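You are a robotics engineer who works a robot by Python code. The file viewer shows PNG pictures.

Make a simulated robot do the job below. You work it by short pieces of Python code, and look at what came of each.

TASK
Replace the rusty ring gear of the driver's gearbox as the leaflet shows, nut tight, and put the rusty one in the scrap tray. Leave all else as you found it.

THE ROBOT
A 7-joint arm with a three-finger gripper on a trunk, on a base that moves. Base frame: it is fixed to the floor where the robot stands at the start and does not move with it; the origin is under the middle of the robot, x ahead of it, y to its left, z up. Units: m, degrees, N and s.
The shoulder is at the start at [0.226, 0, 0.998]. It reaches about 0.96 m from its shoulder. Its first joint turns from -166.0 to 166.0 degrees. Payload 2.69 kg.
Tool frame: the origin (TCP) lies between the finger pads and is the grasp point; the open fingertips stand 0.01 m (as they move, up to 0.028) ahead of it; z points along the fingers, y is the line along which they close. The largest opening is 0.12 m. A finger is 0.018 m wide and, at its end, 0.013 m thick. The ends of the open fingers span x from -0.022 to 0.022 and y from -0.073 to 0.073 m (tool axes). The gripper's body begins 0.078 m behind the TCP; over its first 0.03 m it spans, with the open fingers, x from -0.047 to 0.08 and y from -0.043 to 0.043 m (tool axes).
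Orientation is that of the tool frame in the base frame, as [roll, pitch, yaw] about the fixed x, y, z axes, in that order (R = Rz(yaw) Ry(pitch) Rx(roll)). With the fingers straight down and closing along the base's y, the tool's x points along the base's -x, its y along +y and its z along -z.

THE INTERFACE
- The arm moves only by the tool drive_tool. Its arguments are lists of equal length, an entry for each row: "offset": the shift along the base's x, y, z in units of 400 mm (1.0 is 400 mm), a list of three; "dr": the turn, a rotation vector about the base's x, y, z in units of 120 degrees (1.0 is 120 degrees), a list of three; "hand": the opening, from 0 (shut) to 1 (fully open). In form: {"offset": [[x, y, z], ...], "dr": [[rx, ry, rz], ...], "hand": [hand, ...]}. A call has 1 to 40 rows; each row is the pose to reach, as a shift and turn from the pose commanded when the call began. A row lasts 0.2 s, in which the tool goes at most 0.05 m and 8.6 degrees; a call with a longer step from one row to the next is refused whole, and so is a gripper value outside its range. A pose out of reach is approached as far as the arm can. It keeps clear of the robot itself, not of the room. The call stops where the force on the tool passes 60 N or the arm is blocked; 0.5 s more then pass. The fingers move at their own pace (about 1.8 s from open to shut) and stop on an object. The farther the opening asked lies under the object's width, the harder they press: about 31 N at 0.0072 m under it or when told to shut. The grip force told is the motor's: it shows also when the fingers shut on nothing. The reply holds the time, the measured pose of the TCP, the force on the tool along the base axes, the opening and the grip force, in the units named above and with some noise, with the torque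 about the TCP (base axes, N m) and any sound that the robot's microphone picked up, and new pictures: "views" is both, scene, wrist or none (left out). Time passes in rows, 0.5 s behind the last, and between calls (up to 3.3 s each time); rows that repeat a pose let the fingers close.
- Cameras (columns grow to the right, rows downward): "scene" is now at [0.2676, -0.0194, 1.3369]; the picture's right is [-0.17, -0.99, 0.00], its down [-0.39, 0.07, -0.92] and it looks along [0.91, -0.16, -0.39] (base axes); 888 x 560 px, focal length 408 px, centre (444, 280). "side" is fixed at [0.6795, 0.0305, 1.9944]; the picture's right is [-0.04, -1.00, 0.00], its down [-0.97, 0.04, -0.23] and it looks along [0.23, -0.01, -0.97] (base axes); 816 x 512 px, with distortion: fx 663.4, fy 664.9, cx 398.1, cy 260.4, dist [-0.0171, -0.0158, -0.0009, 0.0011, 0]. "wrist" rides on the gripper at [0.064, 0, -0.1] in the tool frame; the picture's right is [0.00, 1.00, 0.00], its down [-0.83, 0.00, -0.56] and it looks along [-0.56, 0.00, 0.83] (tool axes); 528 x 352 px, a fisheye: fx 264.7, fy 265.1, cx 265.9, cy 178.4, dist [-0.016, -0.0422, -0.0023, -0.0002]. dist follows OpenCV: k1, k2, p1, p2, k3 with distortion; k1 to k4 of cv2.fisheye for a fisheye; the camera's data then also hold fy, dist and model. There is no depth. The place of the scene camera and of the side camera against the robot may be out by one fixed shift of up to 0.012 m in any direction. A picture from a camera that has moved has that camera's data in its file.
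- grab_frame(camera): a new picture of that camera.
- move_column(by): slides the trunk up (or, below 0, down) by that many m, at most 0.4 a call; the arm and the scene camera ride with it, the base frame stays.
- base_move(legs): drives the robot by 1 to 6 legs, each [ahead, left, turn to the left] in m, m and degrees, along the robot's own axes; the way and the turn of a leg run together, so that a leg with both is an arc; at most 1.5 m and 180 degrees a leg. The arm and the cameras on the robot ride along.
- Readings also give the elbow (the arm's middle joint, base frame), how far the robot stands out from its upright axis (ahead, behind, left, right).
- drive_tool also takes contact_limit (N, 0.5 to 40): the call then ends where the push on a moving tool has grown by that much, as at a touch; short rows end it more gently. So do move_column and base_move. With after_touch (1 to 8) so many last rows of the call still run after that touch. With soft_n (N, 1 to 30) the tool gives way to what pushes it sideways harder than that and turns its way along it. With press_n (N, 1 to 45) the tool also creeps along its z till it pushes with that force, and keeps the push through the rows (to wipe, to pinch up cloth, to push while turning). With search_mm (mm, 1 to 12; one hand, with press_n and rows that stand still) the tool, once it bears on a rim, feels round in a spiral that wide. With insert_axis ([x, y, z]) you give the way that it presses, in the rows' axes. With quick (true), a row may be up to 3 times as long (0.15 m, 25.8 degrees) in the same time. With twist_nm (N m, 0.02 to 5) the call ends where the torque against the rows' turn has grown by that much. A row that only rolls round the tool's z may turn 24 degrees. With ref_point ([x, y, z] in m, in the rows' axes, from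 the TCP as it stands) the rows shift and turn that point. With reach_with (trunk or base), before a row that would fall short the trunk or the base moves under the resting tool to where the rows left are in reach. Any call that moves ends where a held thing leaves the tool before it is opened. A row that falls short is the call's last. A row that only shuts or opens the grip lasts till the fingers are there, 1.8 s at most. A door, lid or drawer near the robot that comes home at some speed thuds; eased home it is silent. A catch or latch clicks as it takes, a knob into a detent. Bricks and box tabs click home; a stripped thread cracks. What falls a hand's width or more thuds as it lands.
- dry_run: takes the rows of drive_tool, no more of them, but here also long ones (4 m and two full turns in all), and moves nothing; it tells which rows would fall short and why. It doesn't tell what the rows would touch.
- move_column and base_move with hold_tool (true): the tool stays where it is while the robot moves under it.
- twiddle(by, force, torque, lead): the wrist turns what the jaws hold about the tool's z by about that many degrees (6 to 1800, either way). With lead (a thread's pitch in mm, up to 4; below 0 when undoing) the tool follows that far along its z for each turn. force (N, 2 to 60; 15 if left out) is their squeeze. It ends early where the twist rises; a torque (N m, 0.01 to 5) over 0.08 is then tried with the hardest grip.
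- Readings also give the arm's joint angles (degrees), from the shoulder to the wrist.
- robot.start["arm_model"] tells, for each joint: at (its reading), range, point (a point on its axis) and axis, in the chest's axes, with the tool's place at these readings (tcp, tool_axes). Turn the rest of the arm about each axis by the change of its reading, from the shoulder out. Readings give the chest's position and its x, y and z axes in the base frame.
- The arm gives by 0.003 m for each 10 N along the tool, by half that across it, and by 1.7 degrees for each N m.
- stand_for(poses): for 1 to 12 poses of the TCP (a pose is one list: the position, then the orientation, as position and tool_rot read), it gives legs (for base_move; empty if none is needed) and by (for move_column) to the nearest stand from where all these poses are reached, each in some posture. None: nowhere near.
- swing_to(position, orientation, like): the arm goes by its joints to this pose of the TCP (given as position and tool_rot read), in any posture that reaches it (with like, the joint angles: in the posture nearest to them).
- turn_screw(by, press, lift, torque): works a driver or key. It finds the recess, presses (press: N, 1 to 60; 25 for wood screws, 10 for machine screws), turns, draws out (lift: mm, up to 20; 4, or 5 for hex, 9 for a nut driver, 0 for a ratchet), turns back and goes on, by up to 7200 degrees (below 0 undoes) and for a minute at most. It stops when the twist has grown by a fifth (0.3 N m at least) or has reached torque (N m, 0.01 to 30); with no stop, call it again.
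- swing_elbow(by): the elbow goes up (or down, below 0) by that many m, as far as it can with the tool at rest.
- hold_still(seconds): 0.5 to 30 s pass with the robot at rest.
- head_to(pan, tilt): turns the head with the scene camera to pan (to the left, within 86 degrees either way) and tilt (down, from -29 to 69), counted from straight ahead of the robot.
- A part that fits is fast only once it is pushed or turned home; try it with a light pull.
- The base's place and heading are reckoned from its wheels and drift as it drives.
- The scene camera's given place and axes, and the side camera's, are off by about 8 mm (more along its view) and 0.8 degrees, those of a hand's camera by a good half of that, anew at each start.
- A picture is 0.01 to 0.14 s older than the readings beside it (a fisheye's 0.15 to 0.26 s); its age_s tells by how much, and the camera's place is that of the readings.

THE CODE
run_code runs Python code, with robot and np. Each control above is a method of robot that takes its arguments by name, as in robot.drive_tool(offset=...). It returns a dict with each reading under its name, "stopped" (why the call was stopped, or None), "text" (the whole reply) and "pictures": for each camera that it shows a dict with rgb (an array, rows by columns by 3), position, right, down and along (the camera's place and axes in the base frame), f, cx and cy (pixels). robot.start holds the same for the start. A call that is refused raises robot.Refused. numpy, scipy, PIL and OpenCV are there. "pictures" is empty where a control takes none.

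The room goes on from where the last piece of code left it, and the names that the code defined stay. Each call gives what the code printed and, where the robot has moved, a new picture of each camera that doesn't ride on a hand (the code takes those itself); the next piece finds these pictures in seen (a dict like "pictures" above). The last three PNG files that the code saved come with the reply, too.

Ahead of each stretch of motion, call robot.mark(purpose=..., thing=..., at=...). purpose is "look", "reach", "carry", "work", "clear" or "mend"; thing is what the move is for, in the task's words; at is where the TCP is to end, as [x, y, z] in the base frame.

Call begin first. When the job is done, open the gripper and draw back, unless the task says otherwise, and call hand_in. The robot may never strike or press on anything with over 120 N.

Request:
begin()

```text
The code runs in /workdir/runs/start0.
clock: 0.0
position: [0.5727, 0.009, 1.048]
tool_rot: [180.0, -0.1, 179.9]
ft_force: [-0.1, -0.4, -0.3]
moment: [-0.03, -0.01, -0.01]
width: 0.1199
finger_force: 0.1
joint angles: [-64.1, 108.9, 54.8, 114.3, 56.1, 111.3, 117.2]
elbow: [0.3958, 0.29, 1.1347]
trunk travel left (down, up): [-0.575, 0.038]
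robot x, y, heading: [-0.0009, 0.0005, -0.2]
stands out: [0.623, 0.306, 0.354, 0.306]
chest position: [0.126, 0.0005, 0.9974]
chest axes: [[1.0, 0.0, 0.0], [0.0, 1.0, 0.0], [0.0, 0.0, 1.0]]
head pan, tilt: [-9.8, 23.1]
at 0 s; pictures: scene, side
```

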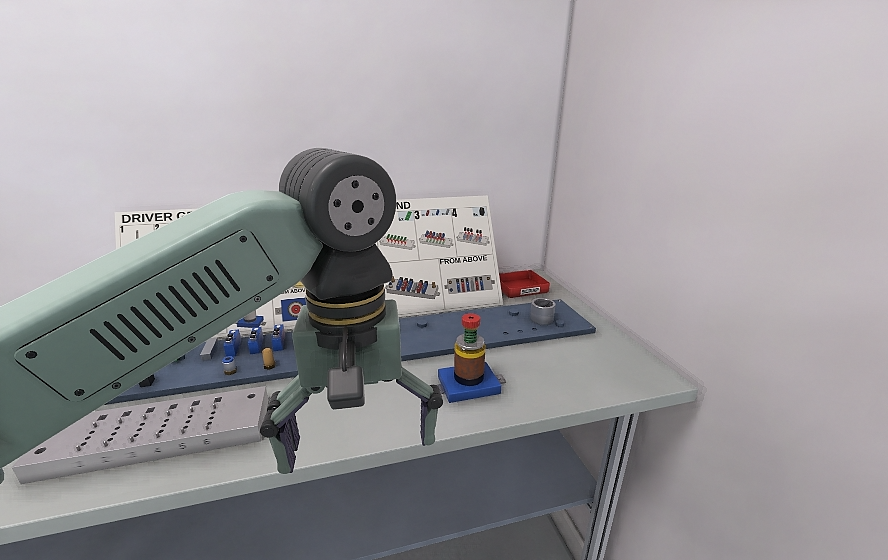

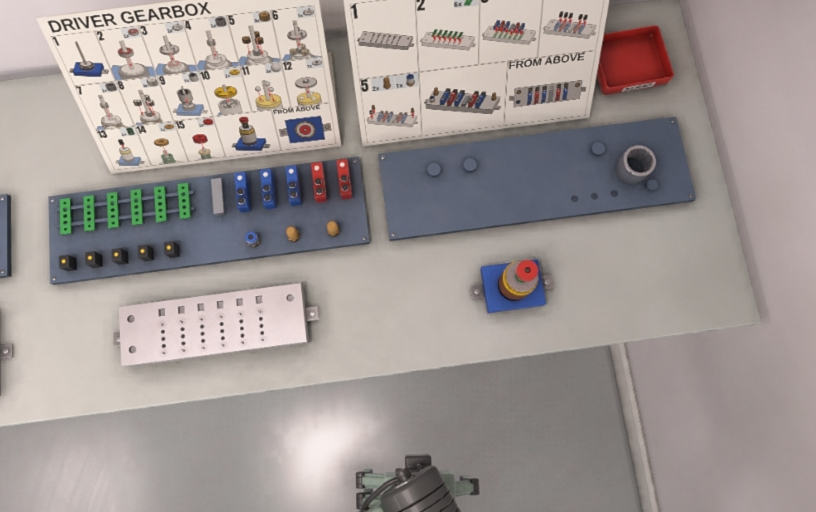

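```python
from PIL import Image
import cv2, json
print(robot.start.keys())
for k,v in robot.start.items():
    if k!='pictures': print(k, v)
S=robot.start['pictures']
for k,p in S.items():
    print(k,{a:(b if a!='rgb' else b.shape) for a,b in p.items()})
def crop(p,box,s,name):
    im=Image.fromarray(p['rgb'] if isinstance(p,dict) else p).crop(box)
    im=im.resize((int(im.width*s),int(im.height*s)),Image.LANCZOS); im.save(name)
crop(S['side'],(30,0,360,180),4.5,'a.png')
crop(S['side'],(440,100,720,330),4.5,'b.png')
crop(S['scene'],(400,250,620,420),5,'c.png')
```

```text
dict_keys(['stopped', 'text', 'clock', 'position', 'tool_rot', 'ft_force', 'moment', 'width', 'finger_force', 'joint angles', 'elbow', 'trunk travel left (down, up)', 'robot x, y, heading', 'stands out', 'chest position', 'chest axes', 'head pan, tilt', 'pictures', 'arm_model'])
stopped None
text clock: 0.0
position: [0.5727, 0.009, 1.048]
tool_rot: [180.0, -0.1, 179.9]
ft_force: [-0.1, -0.4, -0.3]
moment: [-0.03, -0.01, -0.01]
width: 0.1199
finger_force: 0.1
joint angles: [-64.1, 108.9, 54.8, 114.3, 56.1, 111.3, 117.2]
elbow: [0.3958, 0.29, 1.1347]
trunk travel left (down, up): [-0.575, 0.038]
robot x, y, heading: [-0.0009, 0.0005, -0.2]
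stands out: [0.623, 0.306, 0.354, 0.306]
chest position: [0.126, 0.0005, 0.9974]
chest axes: [[1.0, 0.0, 0.0], [0.0, 1.0, 0.0], [0.0, 0.0, 1.0]]
head pan, tilt: [-9.8, 23.1]
clock 0.0
position [0.5727, 0.009, 1.048]
tool_rot [180.0, -0.1, 179.9]
ft_force [-0.1, -0.4, -0.3]
moment [-0.03, -0.01, -0.01]
width 0.1199
finger_force 0.1
joint angles [-64.1, 108.9, 54.8, 114.3, 56.1, 111.3, 117.2]
elbow [0.3958, 0.29, 1.1347]
trunk travel left (down, up) [-0.575, 0.038]
robot x, y, heading [-0.0009, 0.0005, -0.2]
stands out [0.623, 0.306, 0.354, 0.306]
chest position [0.126, 0.0005, 0.9974]
chest axes [[1.0, 0.0, 0.0], [0.0, 1.0, 0.0], [0.0, 0.0, 1.0]]
head pan, tilt [-9.8, 23.1]
arm_model {'at': [-64.13, 108.95, 54.82, 114.29, 56.06, 111.26, 117.25], 'range': [[-164.0, 164.0], [-66.0, 124.0], [-147.0, 147.0], [2.0, 147.0], [-164.0, 164.0], [-115.0, 115.0], [-172.0, 172.0]], 'point': [[0.1, 0.0, 0.1], [0.1, 0.0, 0.0], [0.1446, 0.0919, 0.0351], [0.2717, 0.2878, 0.1361], [0.3435, 0.2121, 0.1963], [0.4478, 0.0093, 0.2852], [0.4478, 0.0092, 0.2152]], 'axis': [[0.0, 0.0, -1.0], [0.8997, -0.4364, 0.0], [0.4128, 0.851, 0.3247], [0.6342, -0.0127, -0.773], [0.4261, -0.8286, 0.3631], [0.8893, 0.4573, -0.0001], [0.0002, -0.0005, -1.0]], 'slides': [False, False, False, False, False, False, False], 'tcp': [0.4478, 0.0092, 0.0498], 'tool_axes': [[-1.0, 0.0006, -0.0002], [0.0006, 1.0, -0.0005], [0.0002, -0.0005, -1.0]]}
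scene {'position': array([ 0.2676, -0.0194,  1.3369]), 'right': array([-0.1706, -0.9853,  0.    ]), 'down': array([-0.386 ,  0.0669, -0.9201]), 'along': array([ 0.9066, -0.157 , -0.3918]), 'f': 408.1, 'cx': 444.0, 'cy': 280.0, 'age_s': 0.048, 'rgb': (560, 888, 3)}
wrist {'position': array([0.5104, 0.0101, 1.1483]), 'right': array([-5.1e-03,  1.0e+00, -9.0e-04]), 'down': array([0.831 , 0.0047, 0.5562]), 'along': array([ 0.5562,  0.0021, -0.831 ]), 'f': 264.7, 'cx': 265.9, 'cy': 178.4, 'fy': 265.1, 'dist': array([-0.016 , -0.0422, -0.0023, -0.0002]), 'model': 'fisheye', 'age_s': 0.21, 'rgb': (352, 528, 3)}
side {'position': array([0.6795, 0.0305, 1.9944]), 'right': array([-0.0368, -0.9993,  0.    ]), 'down': array([-0.9728,  0.0359, -0.2288]), 'along': array([ 0.2286, -0.0084, -0.9735]), 'f': 663.4, 'cx': 398.1, 'cy': 260.4, 'fy': 664.9, 'dist': array([-0.0171, -0.0158, -0.0009,  0.0011,  0.    ]), 'model': 'radial', 'age_s': 0.028, 'rgb': (512, 816, 3)}
at 0 s; pictures: a.png, b.png, c.png
```

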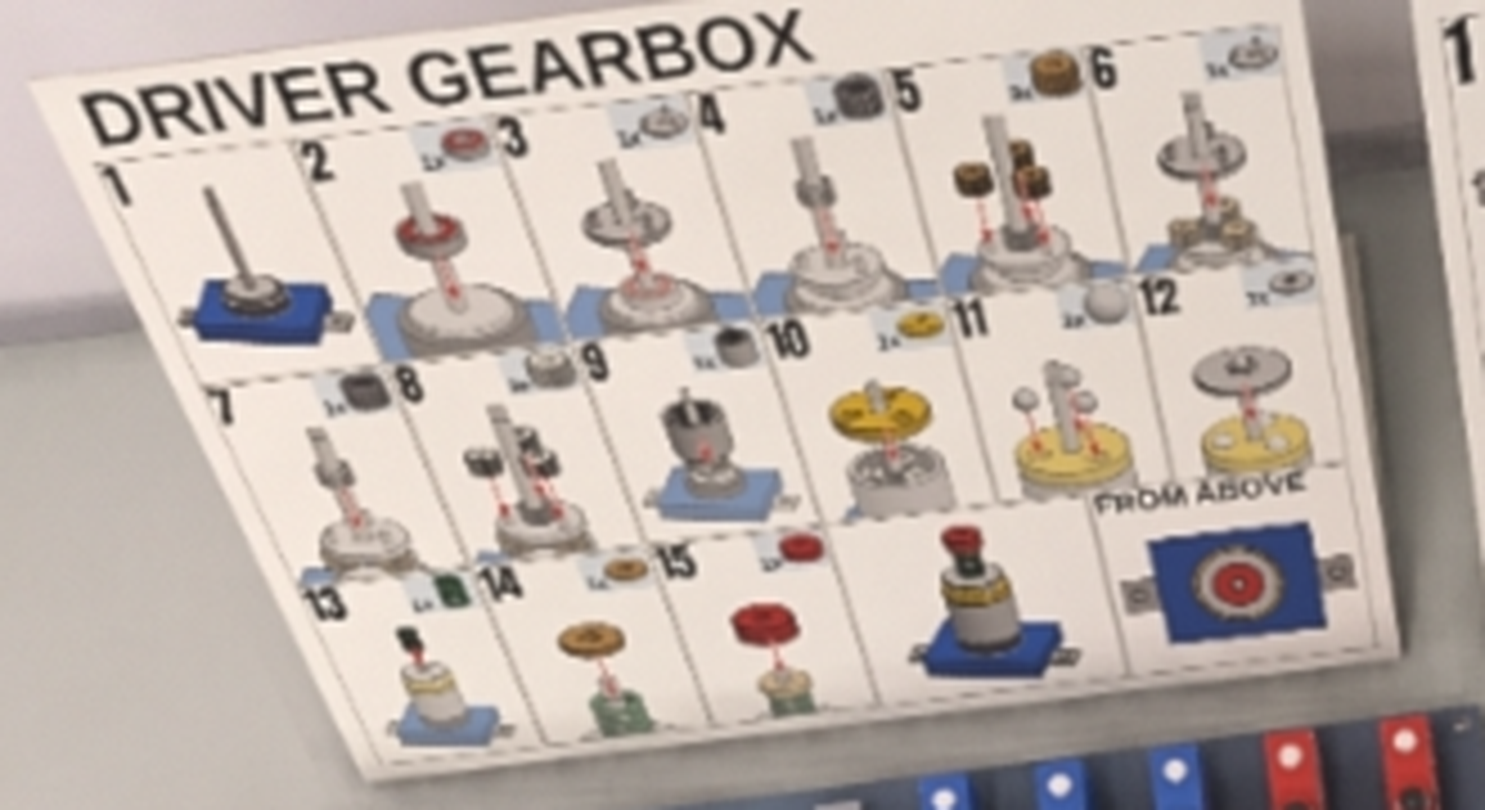

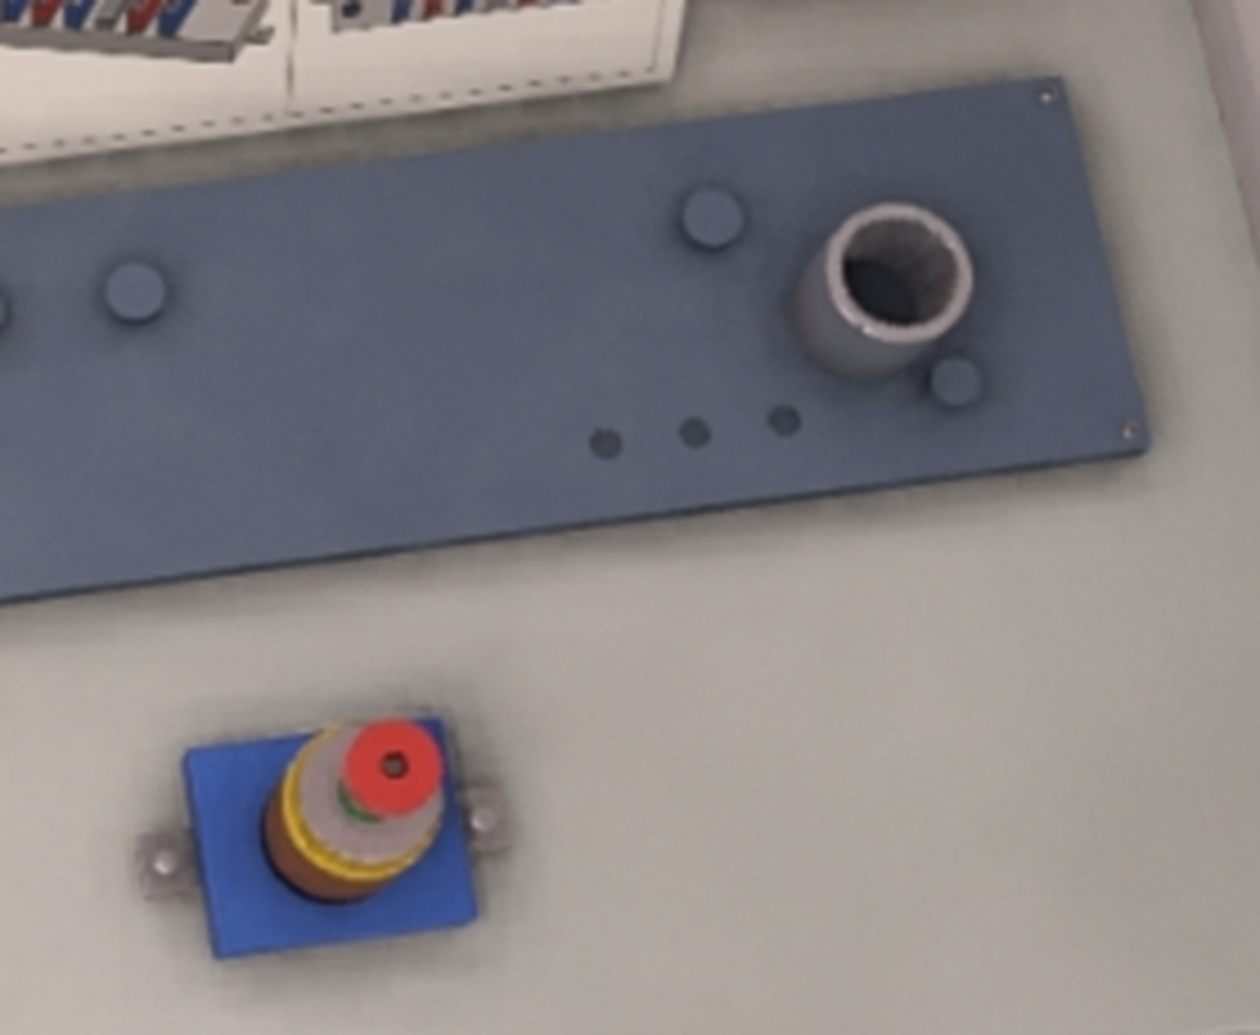

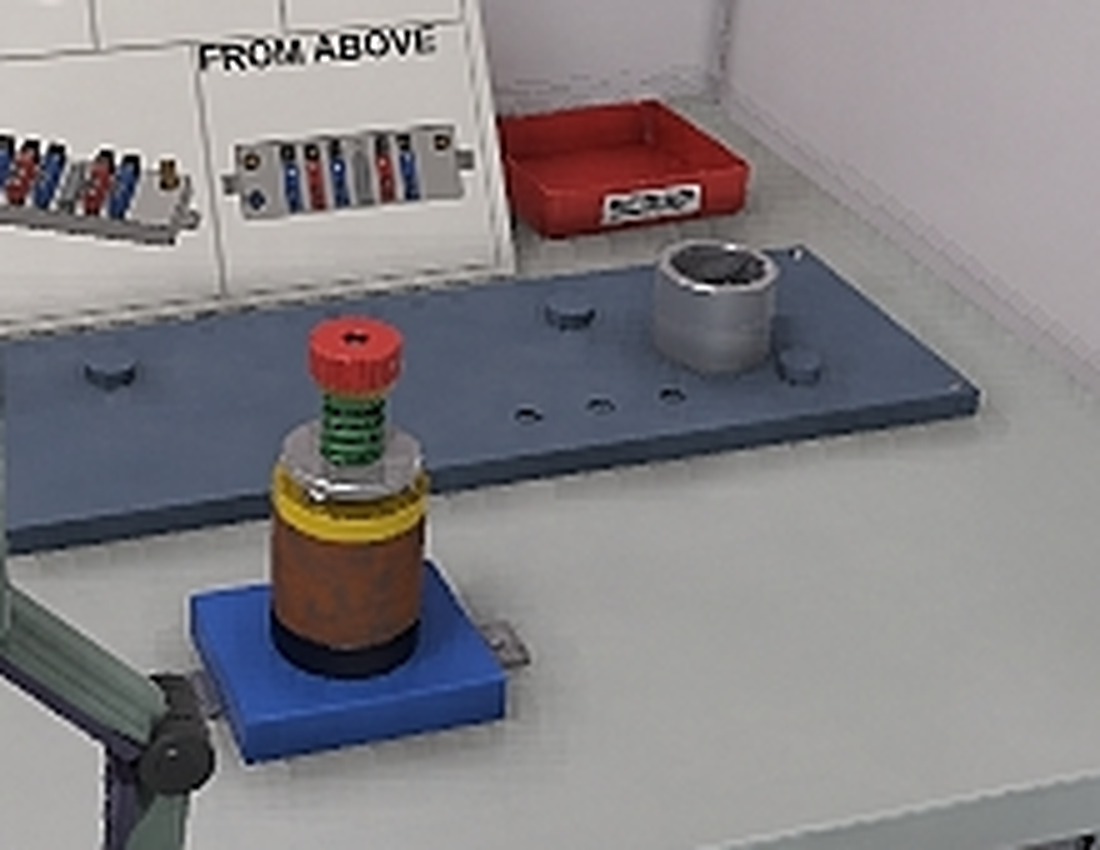

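```python
from scipy.spatial.transform import Rotation as Rot
def grab(cam,n=1):
    ps=[robot.grab_frame(camera=cam)['pictures'][cam] for i in range(n)]
    p=dict(ps[-1]); p['rgb']=np.mean([q['rgb'].astype(float) for q in ps],0).round().astype(np.uint8)
    return p
def Rc(p): return np.array([p['right'],p['down'],p['along']],float).T
def ray(p,u,v):
    fy=p.get('fy',p['f'])
    K=np.array([[p['f'],0,p['cx']],[0,fy,p['cy']],[0,0,1.]])
    pt=np.array([[[u,v]]],float)
    if p.get('model')=='fisheye': x=cv2.fisheye.undistortPoints(pt,K,np.array(p['dist'],float))[0,0]
    elif p.get('model')=='radial': x=cv2.undistortPoints(pt,K,np.array(p['dist'],float))[0,0]
    else: x=np.array([(u-p['cx'])/p['f'],(v-p['cy'])/fy])
    d=Rc(p)@np.array([x[0],x[1],1.]); return np.array(p['position'],float),d/np.linalg.norm(d)
def proj(p,X):
    X=np.atleast_2d(np.array(X,float)); c=(X-np.array(p['position']))@Rc(p)
    fy=p.get('fy',p['f']); x=c[:,0]/c[:,2]; y=c[:,1]/c[:,2]
    if p.get('model')=='fisheye':
        r=np.hypot(c[:,0],c[:,1]); th=np.arctan2(r,c[:,2]); k=p['dist']
        td=th*(1+k[0]*th**2+k[1]*th**4+k[2]*th**6+k[3]*th**8); x=c[:,0]/np.maximum(r,1e-9)*td; y=c[:,1]/np.maximum(r,1e-9)*td
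    elif p.get('model')=='radial':
        k1,k2,p1,p2,k3=p['dist']; r2=x*x+y*y; g=1+k1*r2+k2*r2**2+k3*r2**3
        x,y=x*g+2*p1*x*y+p2*(r2+2*x*x), y*g+p1*(r2+2*y*y)+2*p2*x*y
    return np.stack([p['f']*x+p['cx'],fy*y+p['cy']],1)
def tri(*obs):
    A=np.zeros((3,3));b=np.zeros(3);rs=[]
    for p,u,v in obs:
        o,d=ray(p,u,v);M=np.eye(3)-np.outer(d,d);A+=M;b+=M@o;rs.append((o,M))
    X=np.linalg.solve(A,b); return X,[round(float(np.linalg.norm(M@(X-o))),4) for o,M in rs]
def onz(p,u,v,z):
    o,d=ray(p,u,v); return o+d*(z-o[2])/d[2]
np.set_printoptions(precision=4,suppress=True)
side0=grab('side',12); scene0=grab('scene',12); wr0=grab('wrist',6)
def sd(x,y): return (side0,440+x/4.5-.5,100+y/4.5-.5)
def sc(x,y): return (scene0,400+x/5-.5,250+y/5-.5)
for n,a,b in [('nut',(394,766),(356,338)),('ringtop',(898,272),(717,262)),('pedB',(136,292),(111,368)),('pedC',(712,217),(569,311)),('pedD',(955,381),(799,361)),('h1',(605,443),(527,415)),('h2',(695,433),(600,405)),('h3',(784,420),(672,396)),('blueFL',(217,957),(246,727)),('blueFR',(476,916),(503,676)),('blueBL',(186,752),(192,597)),('matFR',(1150,448),(978,390)),('matBR',(1060,78),(803,246))]:
    print(n,*tri(sd(*a),sc(*b)))
crop(side0,(130,50,350,175),7,'a.png')
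crop(wr0,(0,0,528,352),2.5,'b.png')
crop(scene0,(430,300,520,410),10,'c.png')
```

```text
nut [ 0.8929 -0.1765  0.9914] [0.0006, 0.0006]
ringtop [ 1.1015 -0.4077  0.9014] [0.001, 0.001]
pedB [ 1.1195 -0.1144  0.8611] [0.0015, 0.0015]
pedC [ 1.1449 -0.3514  0.8576] [0.0017, 0.0017]
pedD [ 1.0701 -0.4409  0.861 ] [0.0015, 0.0015]
h1 [ 1.0504 -0.2989  0.8567] [0.0013, 0.0013]
h2 [ 1.0533 -0.3353  0.8568] [0.0014, 0.0014]
h3 [ 1.058  -0.3723  0.8553] [0.0013, 0.0013]
blueFL [ 0.8484 -0.1293  0.862 ] [0.0008, 0.0008]
blueFR [ 0.8607 -0.2291  0.8621] [0.0015, 0.0015]
blueBL [ 0.9289 -0.1226  0.8623] [0.0008, 0.0008]
matFR [ 1.0416 -0.5193  0.8534] [0.0015, 0.0015]
matBR [ 1.2027 -0.5041  0.8542] [0.0015, 0.0015]
at 0 s; pictures: a.png, b.png, c.png
```

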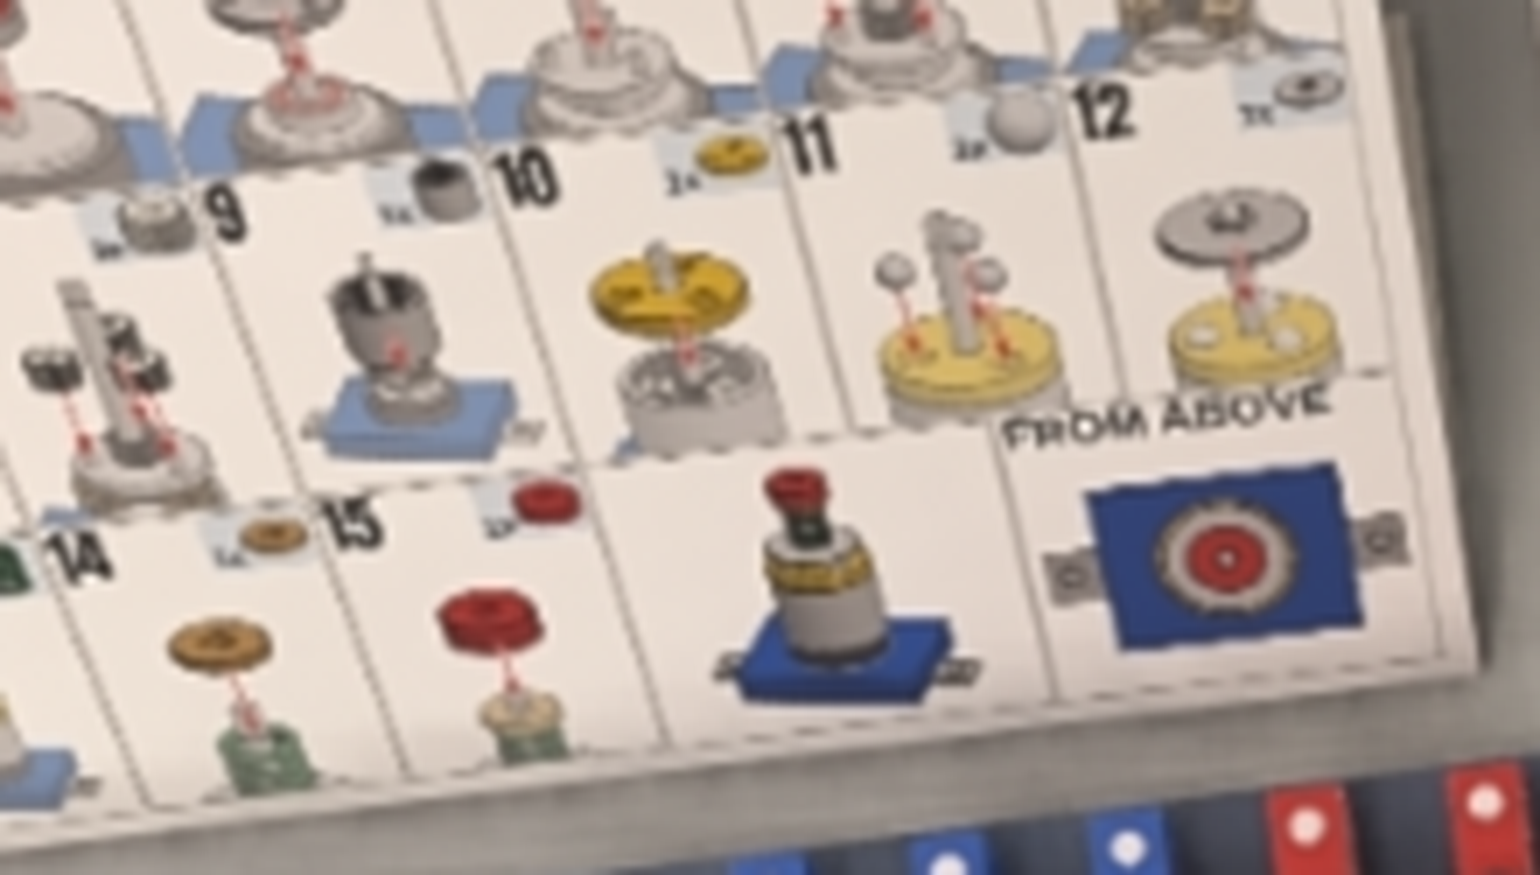

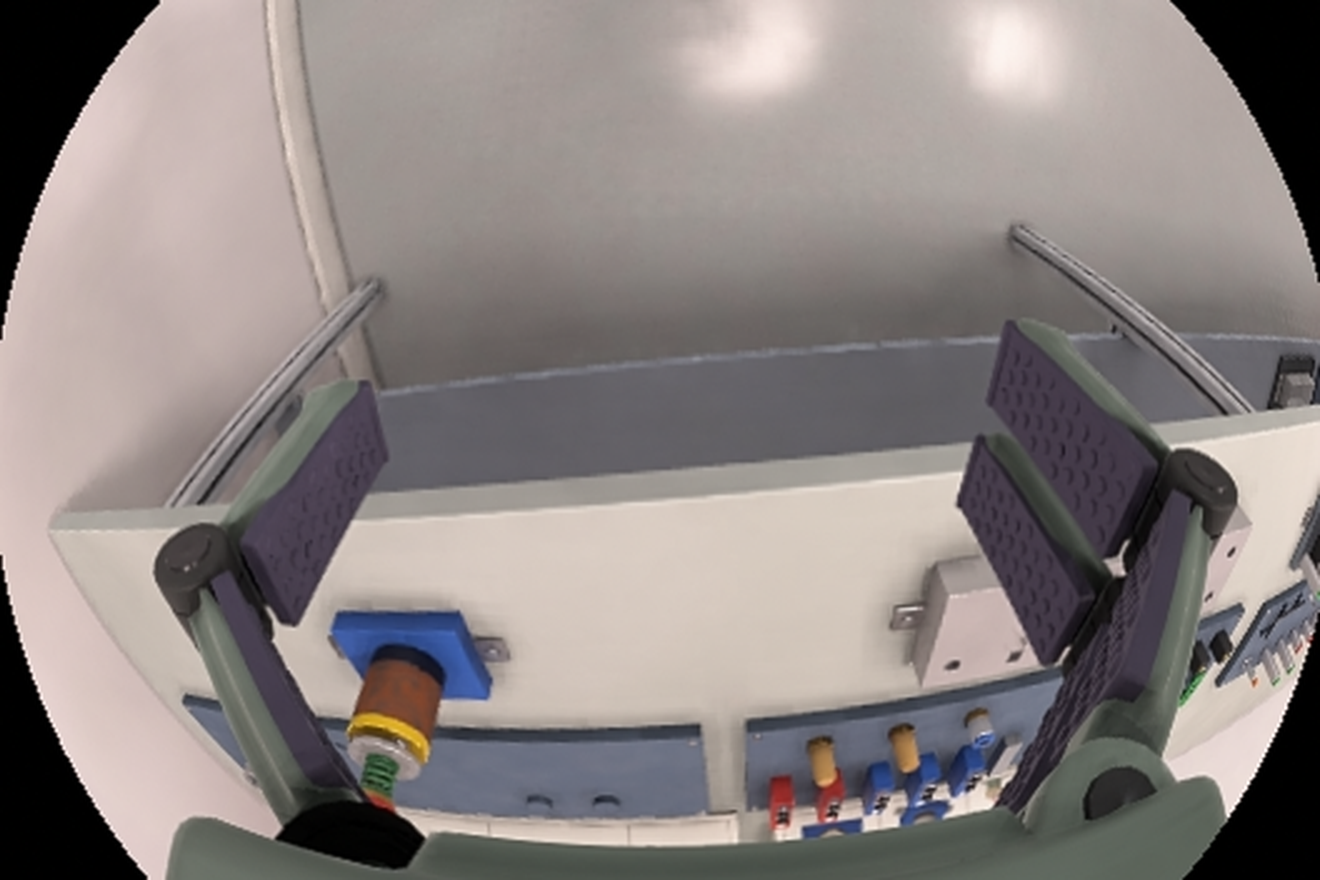

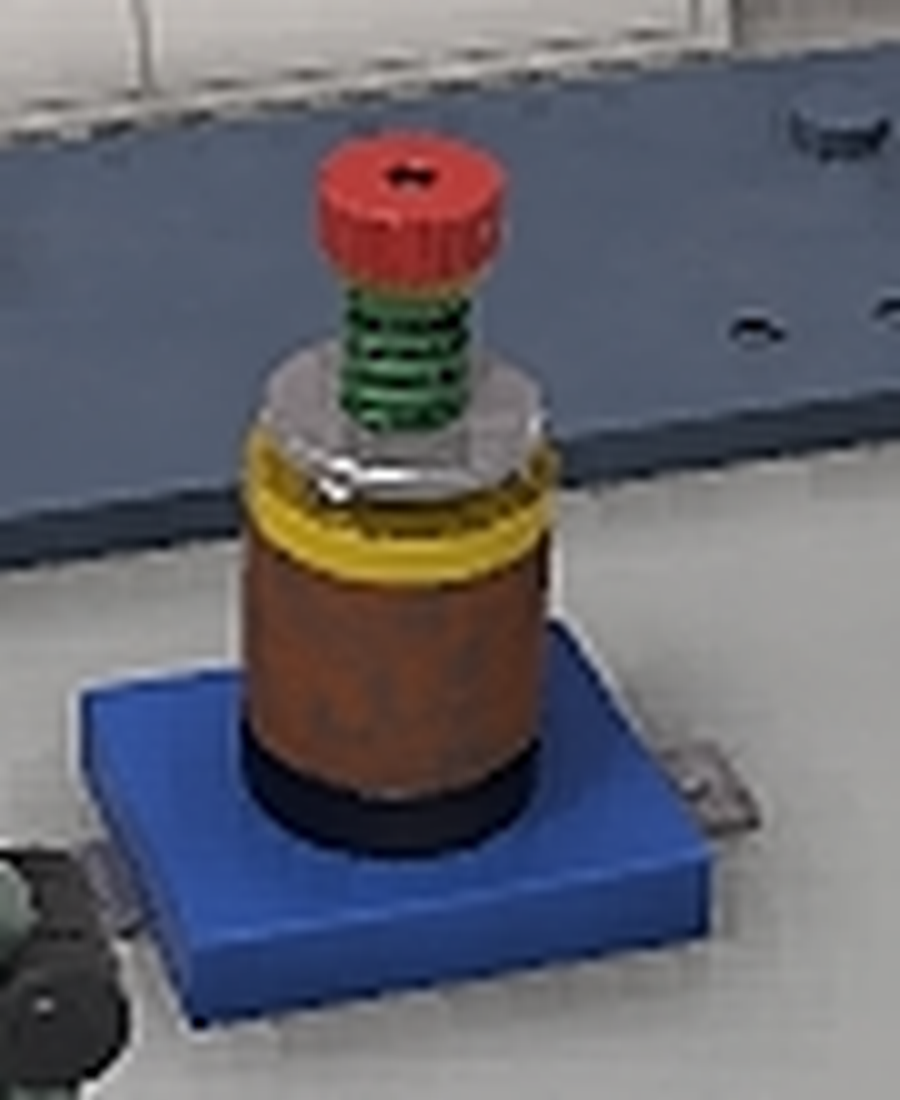

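```python
for n,a,b in [('tableFR',(762,322),(697,390)),('trayFR',(673,62),(549.5,283)),('trayBR',(658,26),(531,270)),('trayFL',(603,71),(506.5,287.5))]:
    print(n,*tri((side0,*a),(scene0,*b)))
for uv in [(0,427),(300,386),(612,344),(762,322),(683,0)]: print('edge',onz(side0,*uv,0.843))
for uv in [(434,169),(470,164)]: print('ped',onz(side0,*uv,0.861))
for uv in [(362,147),(590,120),(113,173),(341,147)]: print('leaflet foot',onz(side0,*uv,0.845))
print('leaflet top R',*tri((scene0,489,196),(scene0,489.001,196.001)) if 0 else '')
for uv in [(625,345),(655,510)]: print('skirting',onz(side0,*uv,0.05))
crop(side0,(560,0,760,210),5,'a.png')
crop(scene0,(460,180,620,350),6,'b.png')
crop(scene0,(300,360,760,560),3,'c.png')
P=[[0.893,-0.176,1.06,180,0,180],[0.893,-0.176,0.92,180,0,180],[1.10,-0.408,0.90,180,0,180],[1.10,-0.408,1.0,180,0,180],[1.28,-0.42,0.91,180,0,180],[1.28,-0.42,1.0,180,0,180],[1.11,-0.06,0.89,180,0,180]]
r=robot.stand_for(poses=P); print(r)
r=robot.stand_for(poses=P[:4]+P[6:]); print(r)
```

```text
tableFR [ 0.8183 -0.6164  0.831 ] [0.0034, 0.0034]
trayFR [ 1.3173 -0.5203  0.8501] [0.0012, 0.0012]
trayBR [ 1.3841 -0.4896  0.8685] [0.0021, 0.0021]
trayFL [ 1.3012 -0.3819  0.8532] [0.0004, 0.0004]
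edge [0.6838 0.7094 0.843 ]
edge [0.736  0.1964 0.843 ]
edge [ 0.7876 -0.3446  0.843 ]
edge [ 0.8153 -0.6131  0.843 ]
edge [ 1.4559 -0.5611  0.843 ]
ped [ 1.113  -0.0506  0.861 ]
ped [ 1.1202 -0.1164  0.861 ]
leaflet foot [1.1673 0.0796 0.845 ]
leaflet foot [ 1.2057 -0.3488  0.845 ]
leaflet foot [1.1338 0.5406 0.845 ]
leaflet foot [1.1687 0.1185 0.845 ]
leaflet top R
skirting [ 0.8576 -0.6408  0.05  ]
skirting [ 0.398  -0.6737  0.05  ]
{'stopped': None, 'text': 'legs: [[0.525, -0.3, 0.0], [0.0, 0.0, -15.0]]\nby: 0.0', 'legs': [[0.525, -0.3, 0.0], [0.0, 0.0, -15.0]], 'by': 0.0, 'pictures': {}}
{'stopped': None, 'text': 'legs: [[0.375, -0.225, 0.0]]\nby: 0.0', 'legs': [[0.375, -0.225, 0.0]], 'by': 0.0, 'pictures': {}}
at 0 s; pictures: scene, side, a.png, b.png, c.png
```

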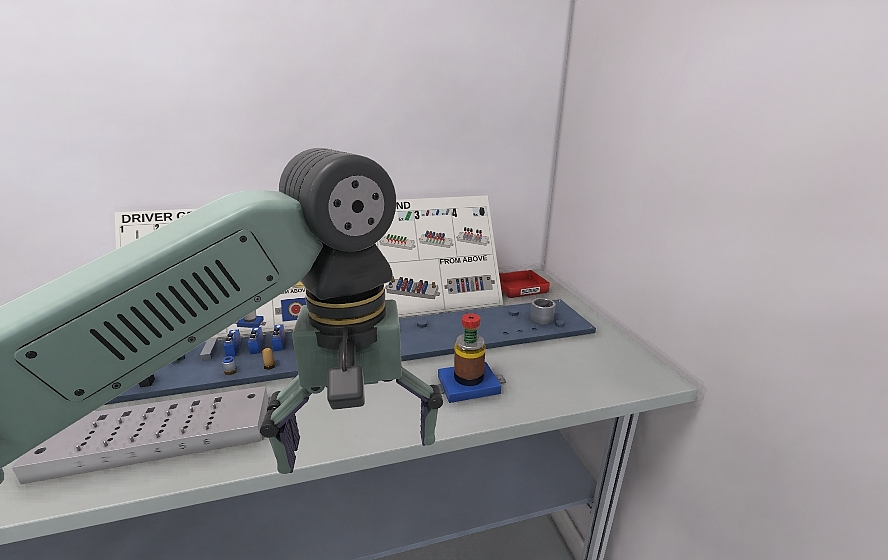

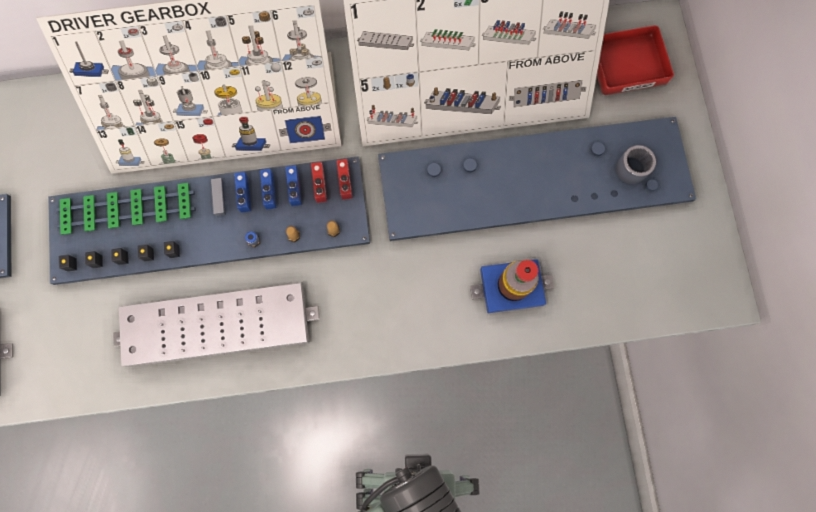

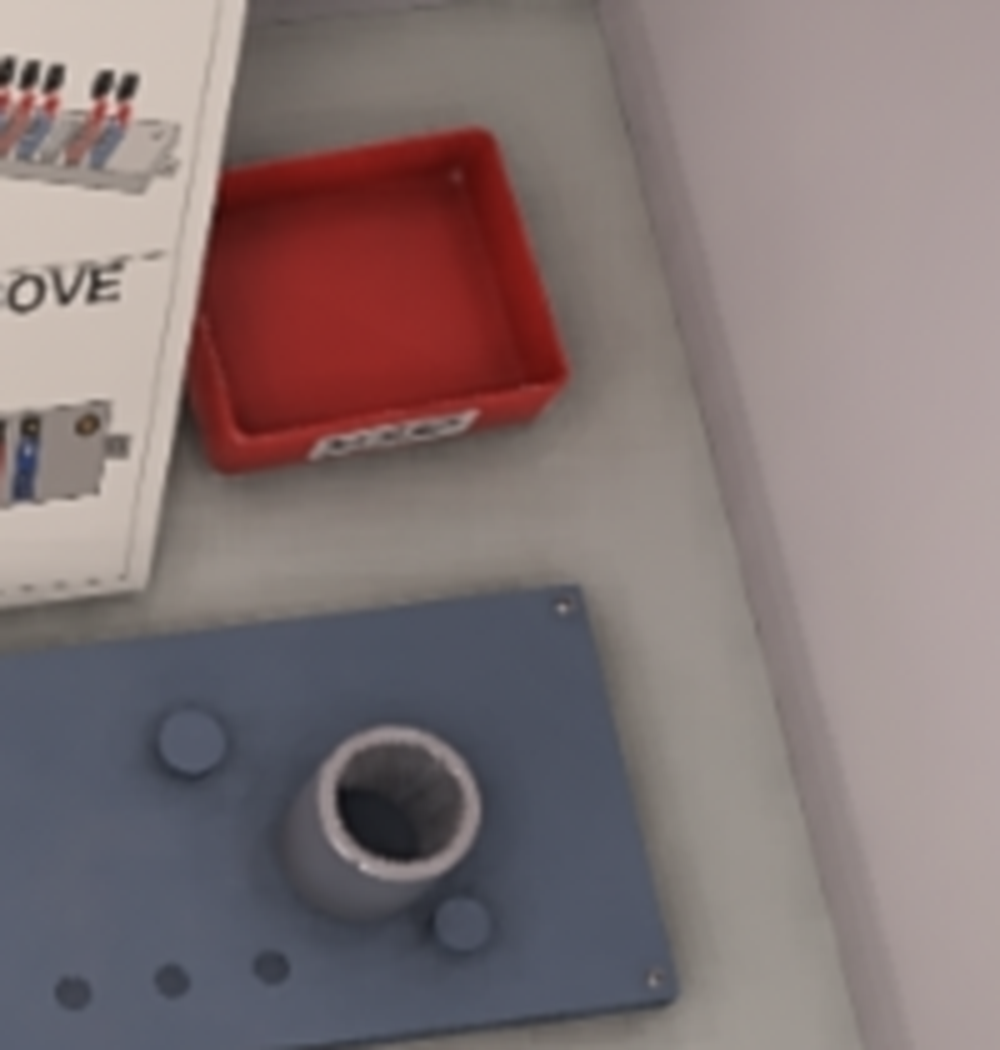

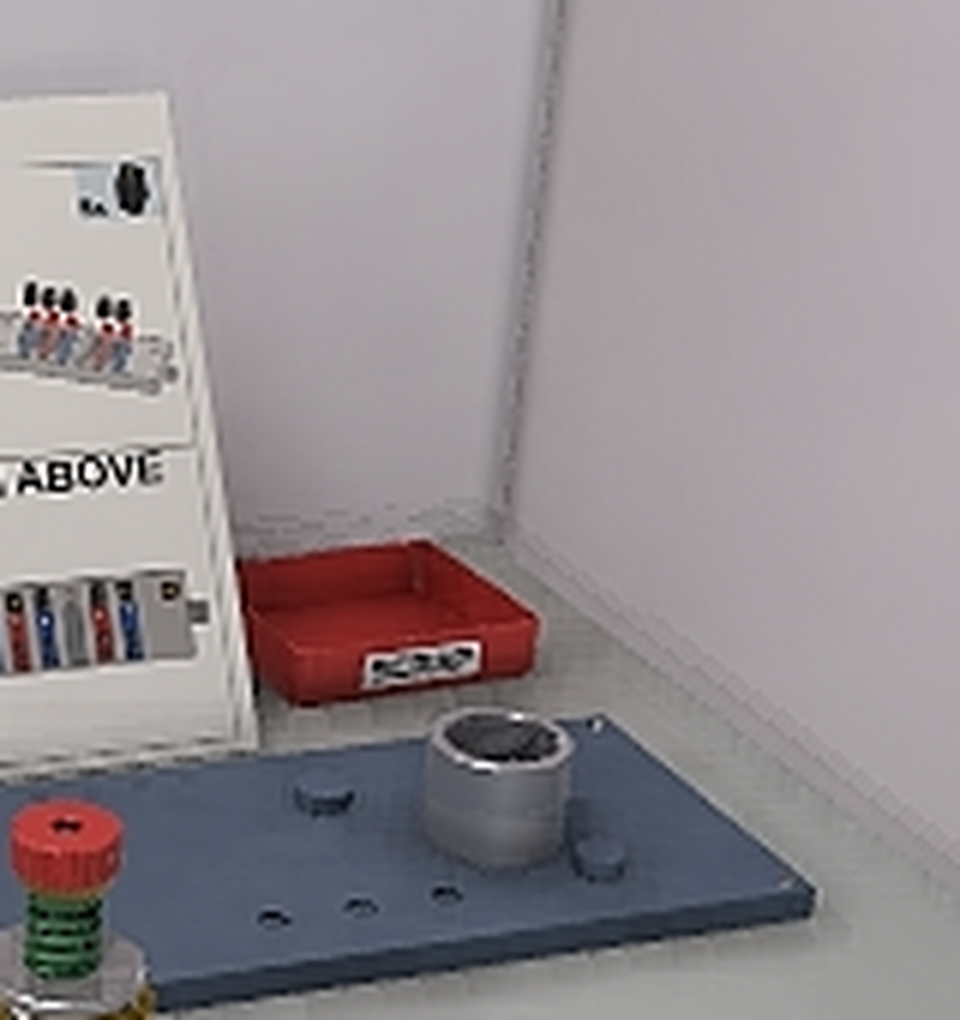

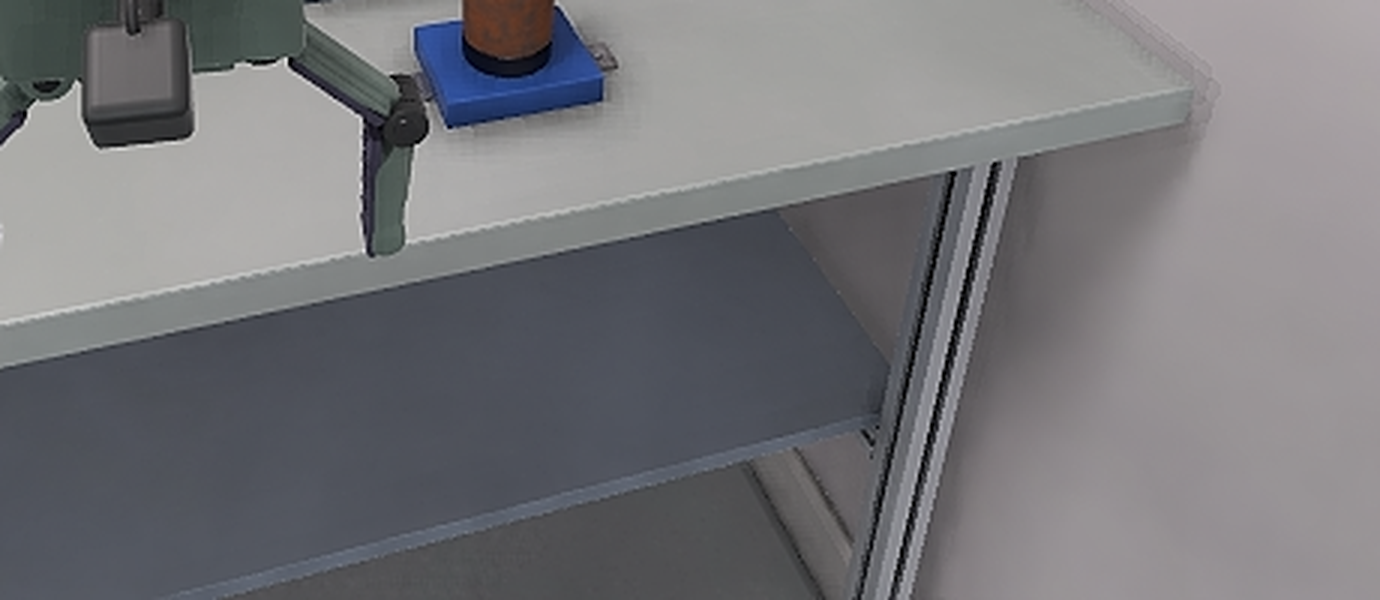

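```python
from scipy.optimize import least_squares
AM=robot.start['arm_model']
def fk(q):
    R=np.eye(3);t=np.zeros(3);pts=[]
    for i in range(7):
        a=np.array(AM['axis'][i]);a=a/np.linalg.norm(a);p=np.array(AM['point'][i])
        pts.append(R@p+t)
        Ri=Rot.from_rotvec(a*np.radians(q[i]-AM['at'][i])).as_matrix()
        t=R@(p-Ri@p)+t;R=R@Ri
    return R@np.array(AM['tcp'])+t, R@np.array(AM['tool_axes']).T, pts
rng=np.array(AM['range'])
def ik(base,pos,R,q0=None,cz=0.9974):
    h=np.radians(base[2]);Rb=Rot.from_euler('z',h).as_matrix();c=np.array([base[0],base[1],0])+Rb@np.array([0.127,0,cz])
    pl=Rb.T@(np.array(pos)-c);Rl=Rb.T@R
    q0=np.array(AM['at']) if q0 is None else q0
    def f(q):
        p,Rq,_=fk(q);return np.r_[(p-pl)*1000,Rot.from_matrix(Rq@Rl.T).as_rotvec()*300,(q-q0)*0.003]
    s=least_squares(f,np.clip(q0,rng[:,0]+1,rng[:,1]-1),bounds=(rng[:,0],rng[:,1]))
    return s.x.round(0),round(float(np.linalg.norm(s.fun[:6])),1),(c+Rb@fk(s.x)[2][3]).round(3)
def Rd(yaw=180,pitch=0): return Rot.from_euler('xyz',[180,pitch,yaw],degrees=True).as_matrix()
for uv in [(607.5,88),(673.5,75),(658,26),(603,36)]: print(onz(side0,*uv,0.868))
for base in [(0.44,-0.27,-15),(0.45,-0.28,-12)]:
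    print(base)
    for pos in [(0.893,-0.176,1.09),(0.893,-0.176,1.02),(0.893,-0.176,0.93),(1.10,-0.408,0.91),(1.113,-0.05,0.89),(1.325,-0.44,0.91),(1.325,-0.44,0.96)]:
        print(pos,*ik(base,pos,Rd()))
```

```text
[ 1.2582 -0.3806  0.868 ]
[ 1.2806 -0.5078  0.868 ]
[ 1.3842 -0.4921  0.868 ]
[ 1.3662 -0.3842  0.868 ]
(0.44, -0.27, -15)
(0.893, -0.176, 1.09) [-115.  111.   44.  118.   46.  115.  142.] 0.0 [ 0.628 -0.003  1.151]
(0.893, -0.176, 1.02) [-112.  100.   47.  128.   53.  115.  136.] 0.0 [0.644 0.022 1.084]
(0.893, -0.176, 0.93) [-111.   87.   55.  138.   65.  115.  134.] 0.0 [0.649 0.033 0.999]
(1.1, -0.408, 0.91) [-61. 100.  75. 110.  75. 101. 113.] 0.0 [ 0.929 -0.099  1.069]
(1.113, -0.05, 0.89) [-93.  95.  76.  93.  84. 103. 164.] 0.0 [0.768 0.014 1.038]
(1.325, -0.44, 0.91) [-29. 101.  84.  46.  86. 102. 147.] 0.0 [ 1.01  -0.279  1.07 ]
(1.325, -0.44, 0.96) [-25. 105.  84.  38.  85. 106. 151.] 0.0 [ 1.006 -0.301  1.095]
(0.45, -0.28, -12)
(0.893, -0.176, 1.09) [-114.  111.   43.  120.   44.  115.  142.] 0.0 [ 0.629 -0.002  1.15 ]
(0.893, -0.176, 1.02) [-111.  100.   46.  129.   51.  115.  136.] 0.0 [0.645 0.023 1.083]
(0.893, -0.176, 0.93) [-110.   87.   54.  139.   63.  115.  134.] 0.0 [0.65  0.034 0.999]
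(1.1, -0.408, 0.91) [-59. 100.  74. 112.  74. 100. 112.] 0.0 [ 0.938 -0.093  1.071]
(1.113, -0.05, 0.89) [-92.  95.  76.  95.  84. 104. 163.] 0.0 [0.769 0.019 1.036]
(1.325, -0.44, 0.91) [-28. 101.  84.  52.  85. 102. 144.] 0.0 [ 1.02  -0.261  1.07 ]
(1.325, -0.44, 0.96) [-26. 105.  83.  45.  84. 106. 147.] 0.0 [ 1.017 -0.279  1.095]
at 0 s; pictures: none, as the robot has not moved
```

```python
robot.mark(purpose="reach",thing="nut of the gearbox",at=[1.0,-0.375,1.048])
r=robot.base_move(legs=[[0.466,-0.218,-12.0]]); print(r['text'])
robot.mark(purpose="look",thing="gearbox and parts mat",at=list(r['position']))
r=robot.head_to(pan=25,tilt=52); print(r['text'])
w1=grab('wrist',6); s1=grab('scene',6); d1=grab('side',6); r1=r
crop(w1,(0,0,528,352),2.5,'a.png')
```

```text
clock: 3.1
position: [1.0027, -0.3768, 1.0484]
tool_rot: [180.0, 0.1, 167.8]
ft_force: [-0.6, -0.2, 0.5]
moment: [0.0, 0.02, -0.02]
width: 0.1199
finger_force: 0.1
joint angles: [-64.1, 109.0, 54.8, 114.3, 56.0, 111.3, 117.2]
elbow: [0.887, -0.0695, 1.1317]
trunk travel left (down, up): [-0.575, 0.038]
robot x, y, heading: [0.4396, -0.2663, -11.9]
stands out: [0.622, 0.306, 0.354, 0.306]
chest position: [0.5628, -0.2907, 0.9986]
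chest axes: [[0.9777, -0.2099, 0.0005], [0.2099, 0.9777, -0.0001], [-0.0004, 0.0002, 1.0]]
head pan, tilt: [-9.8, 23.1]
clock: 4.5
position: [1.0028, -0.3762, 1.0484]
tool_rot: [180.0, 0.1, 167.8]
ft_force: [0.5, 0.3, 0.3]
moment: [0.02, 0.01, -0.02]
width: 0.1199
finger_force: 0.1
joint angles: [-64.1, 108.9, 54.8, 114.3, 56.1, 111.3, 117.2]
elbow: [0.887, -0.0695, 1.1317]
trunk travel left (down, up): [-0.575, 0.038]
robot x, y, heading: [0.44, -0.2666, -11.9]
stands out: [0.623, 0.306, 0.354, 0.306]
chest position: [0.5628, -0.2913, 0.9982]
chest axes: [[0.9777, -0.2101, 0.0], [0.2101, 0.9777, 0.0], [0.0, 0.0, 1.0]]
head pan, tilt: [24.9, 52.1]
at 5 s; pictures: scene, side, a.png
```

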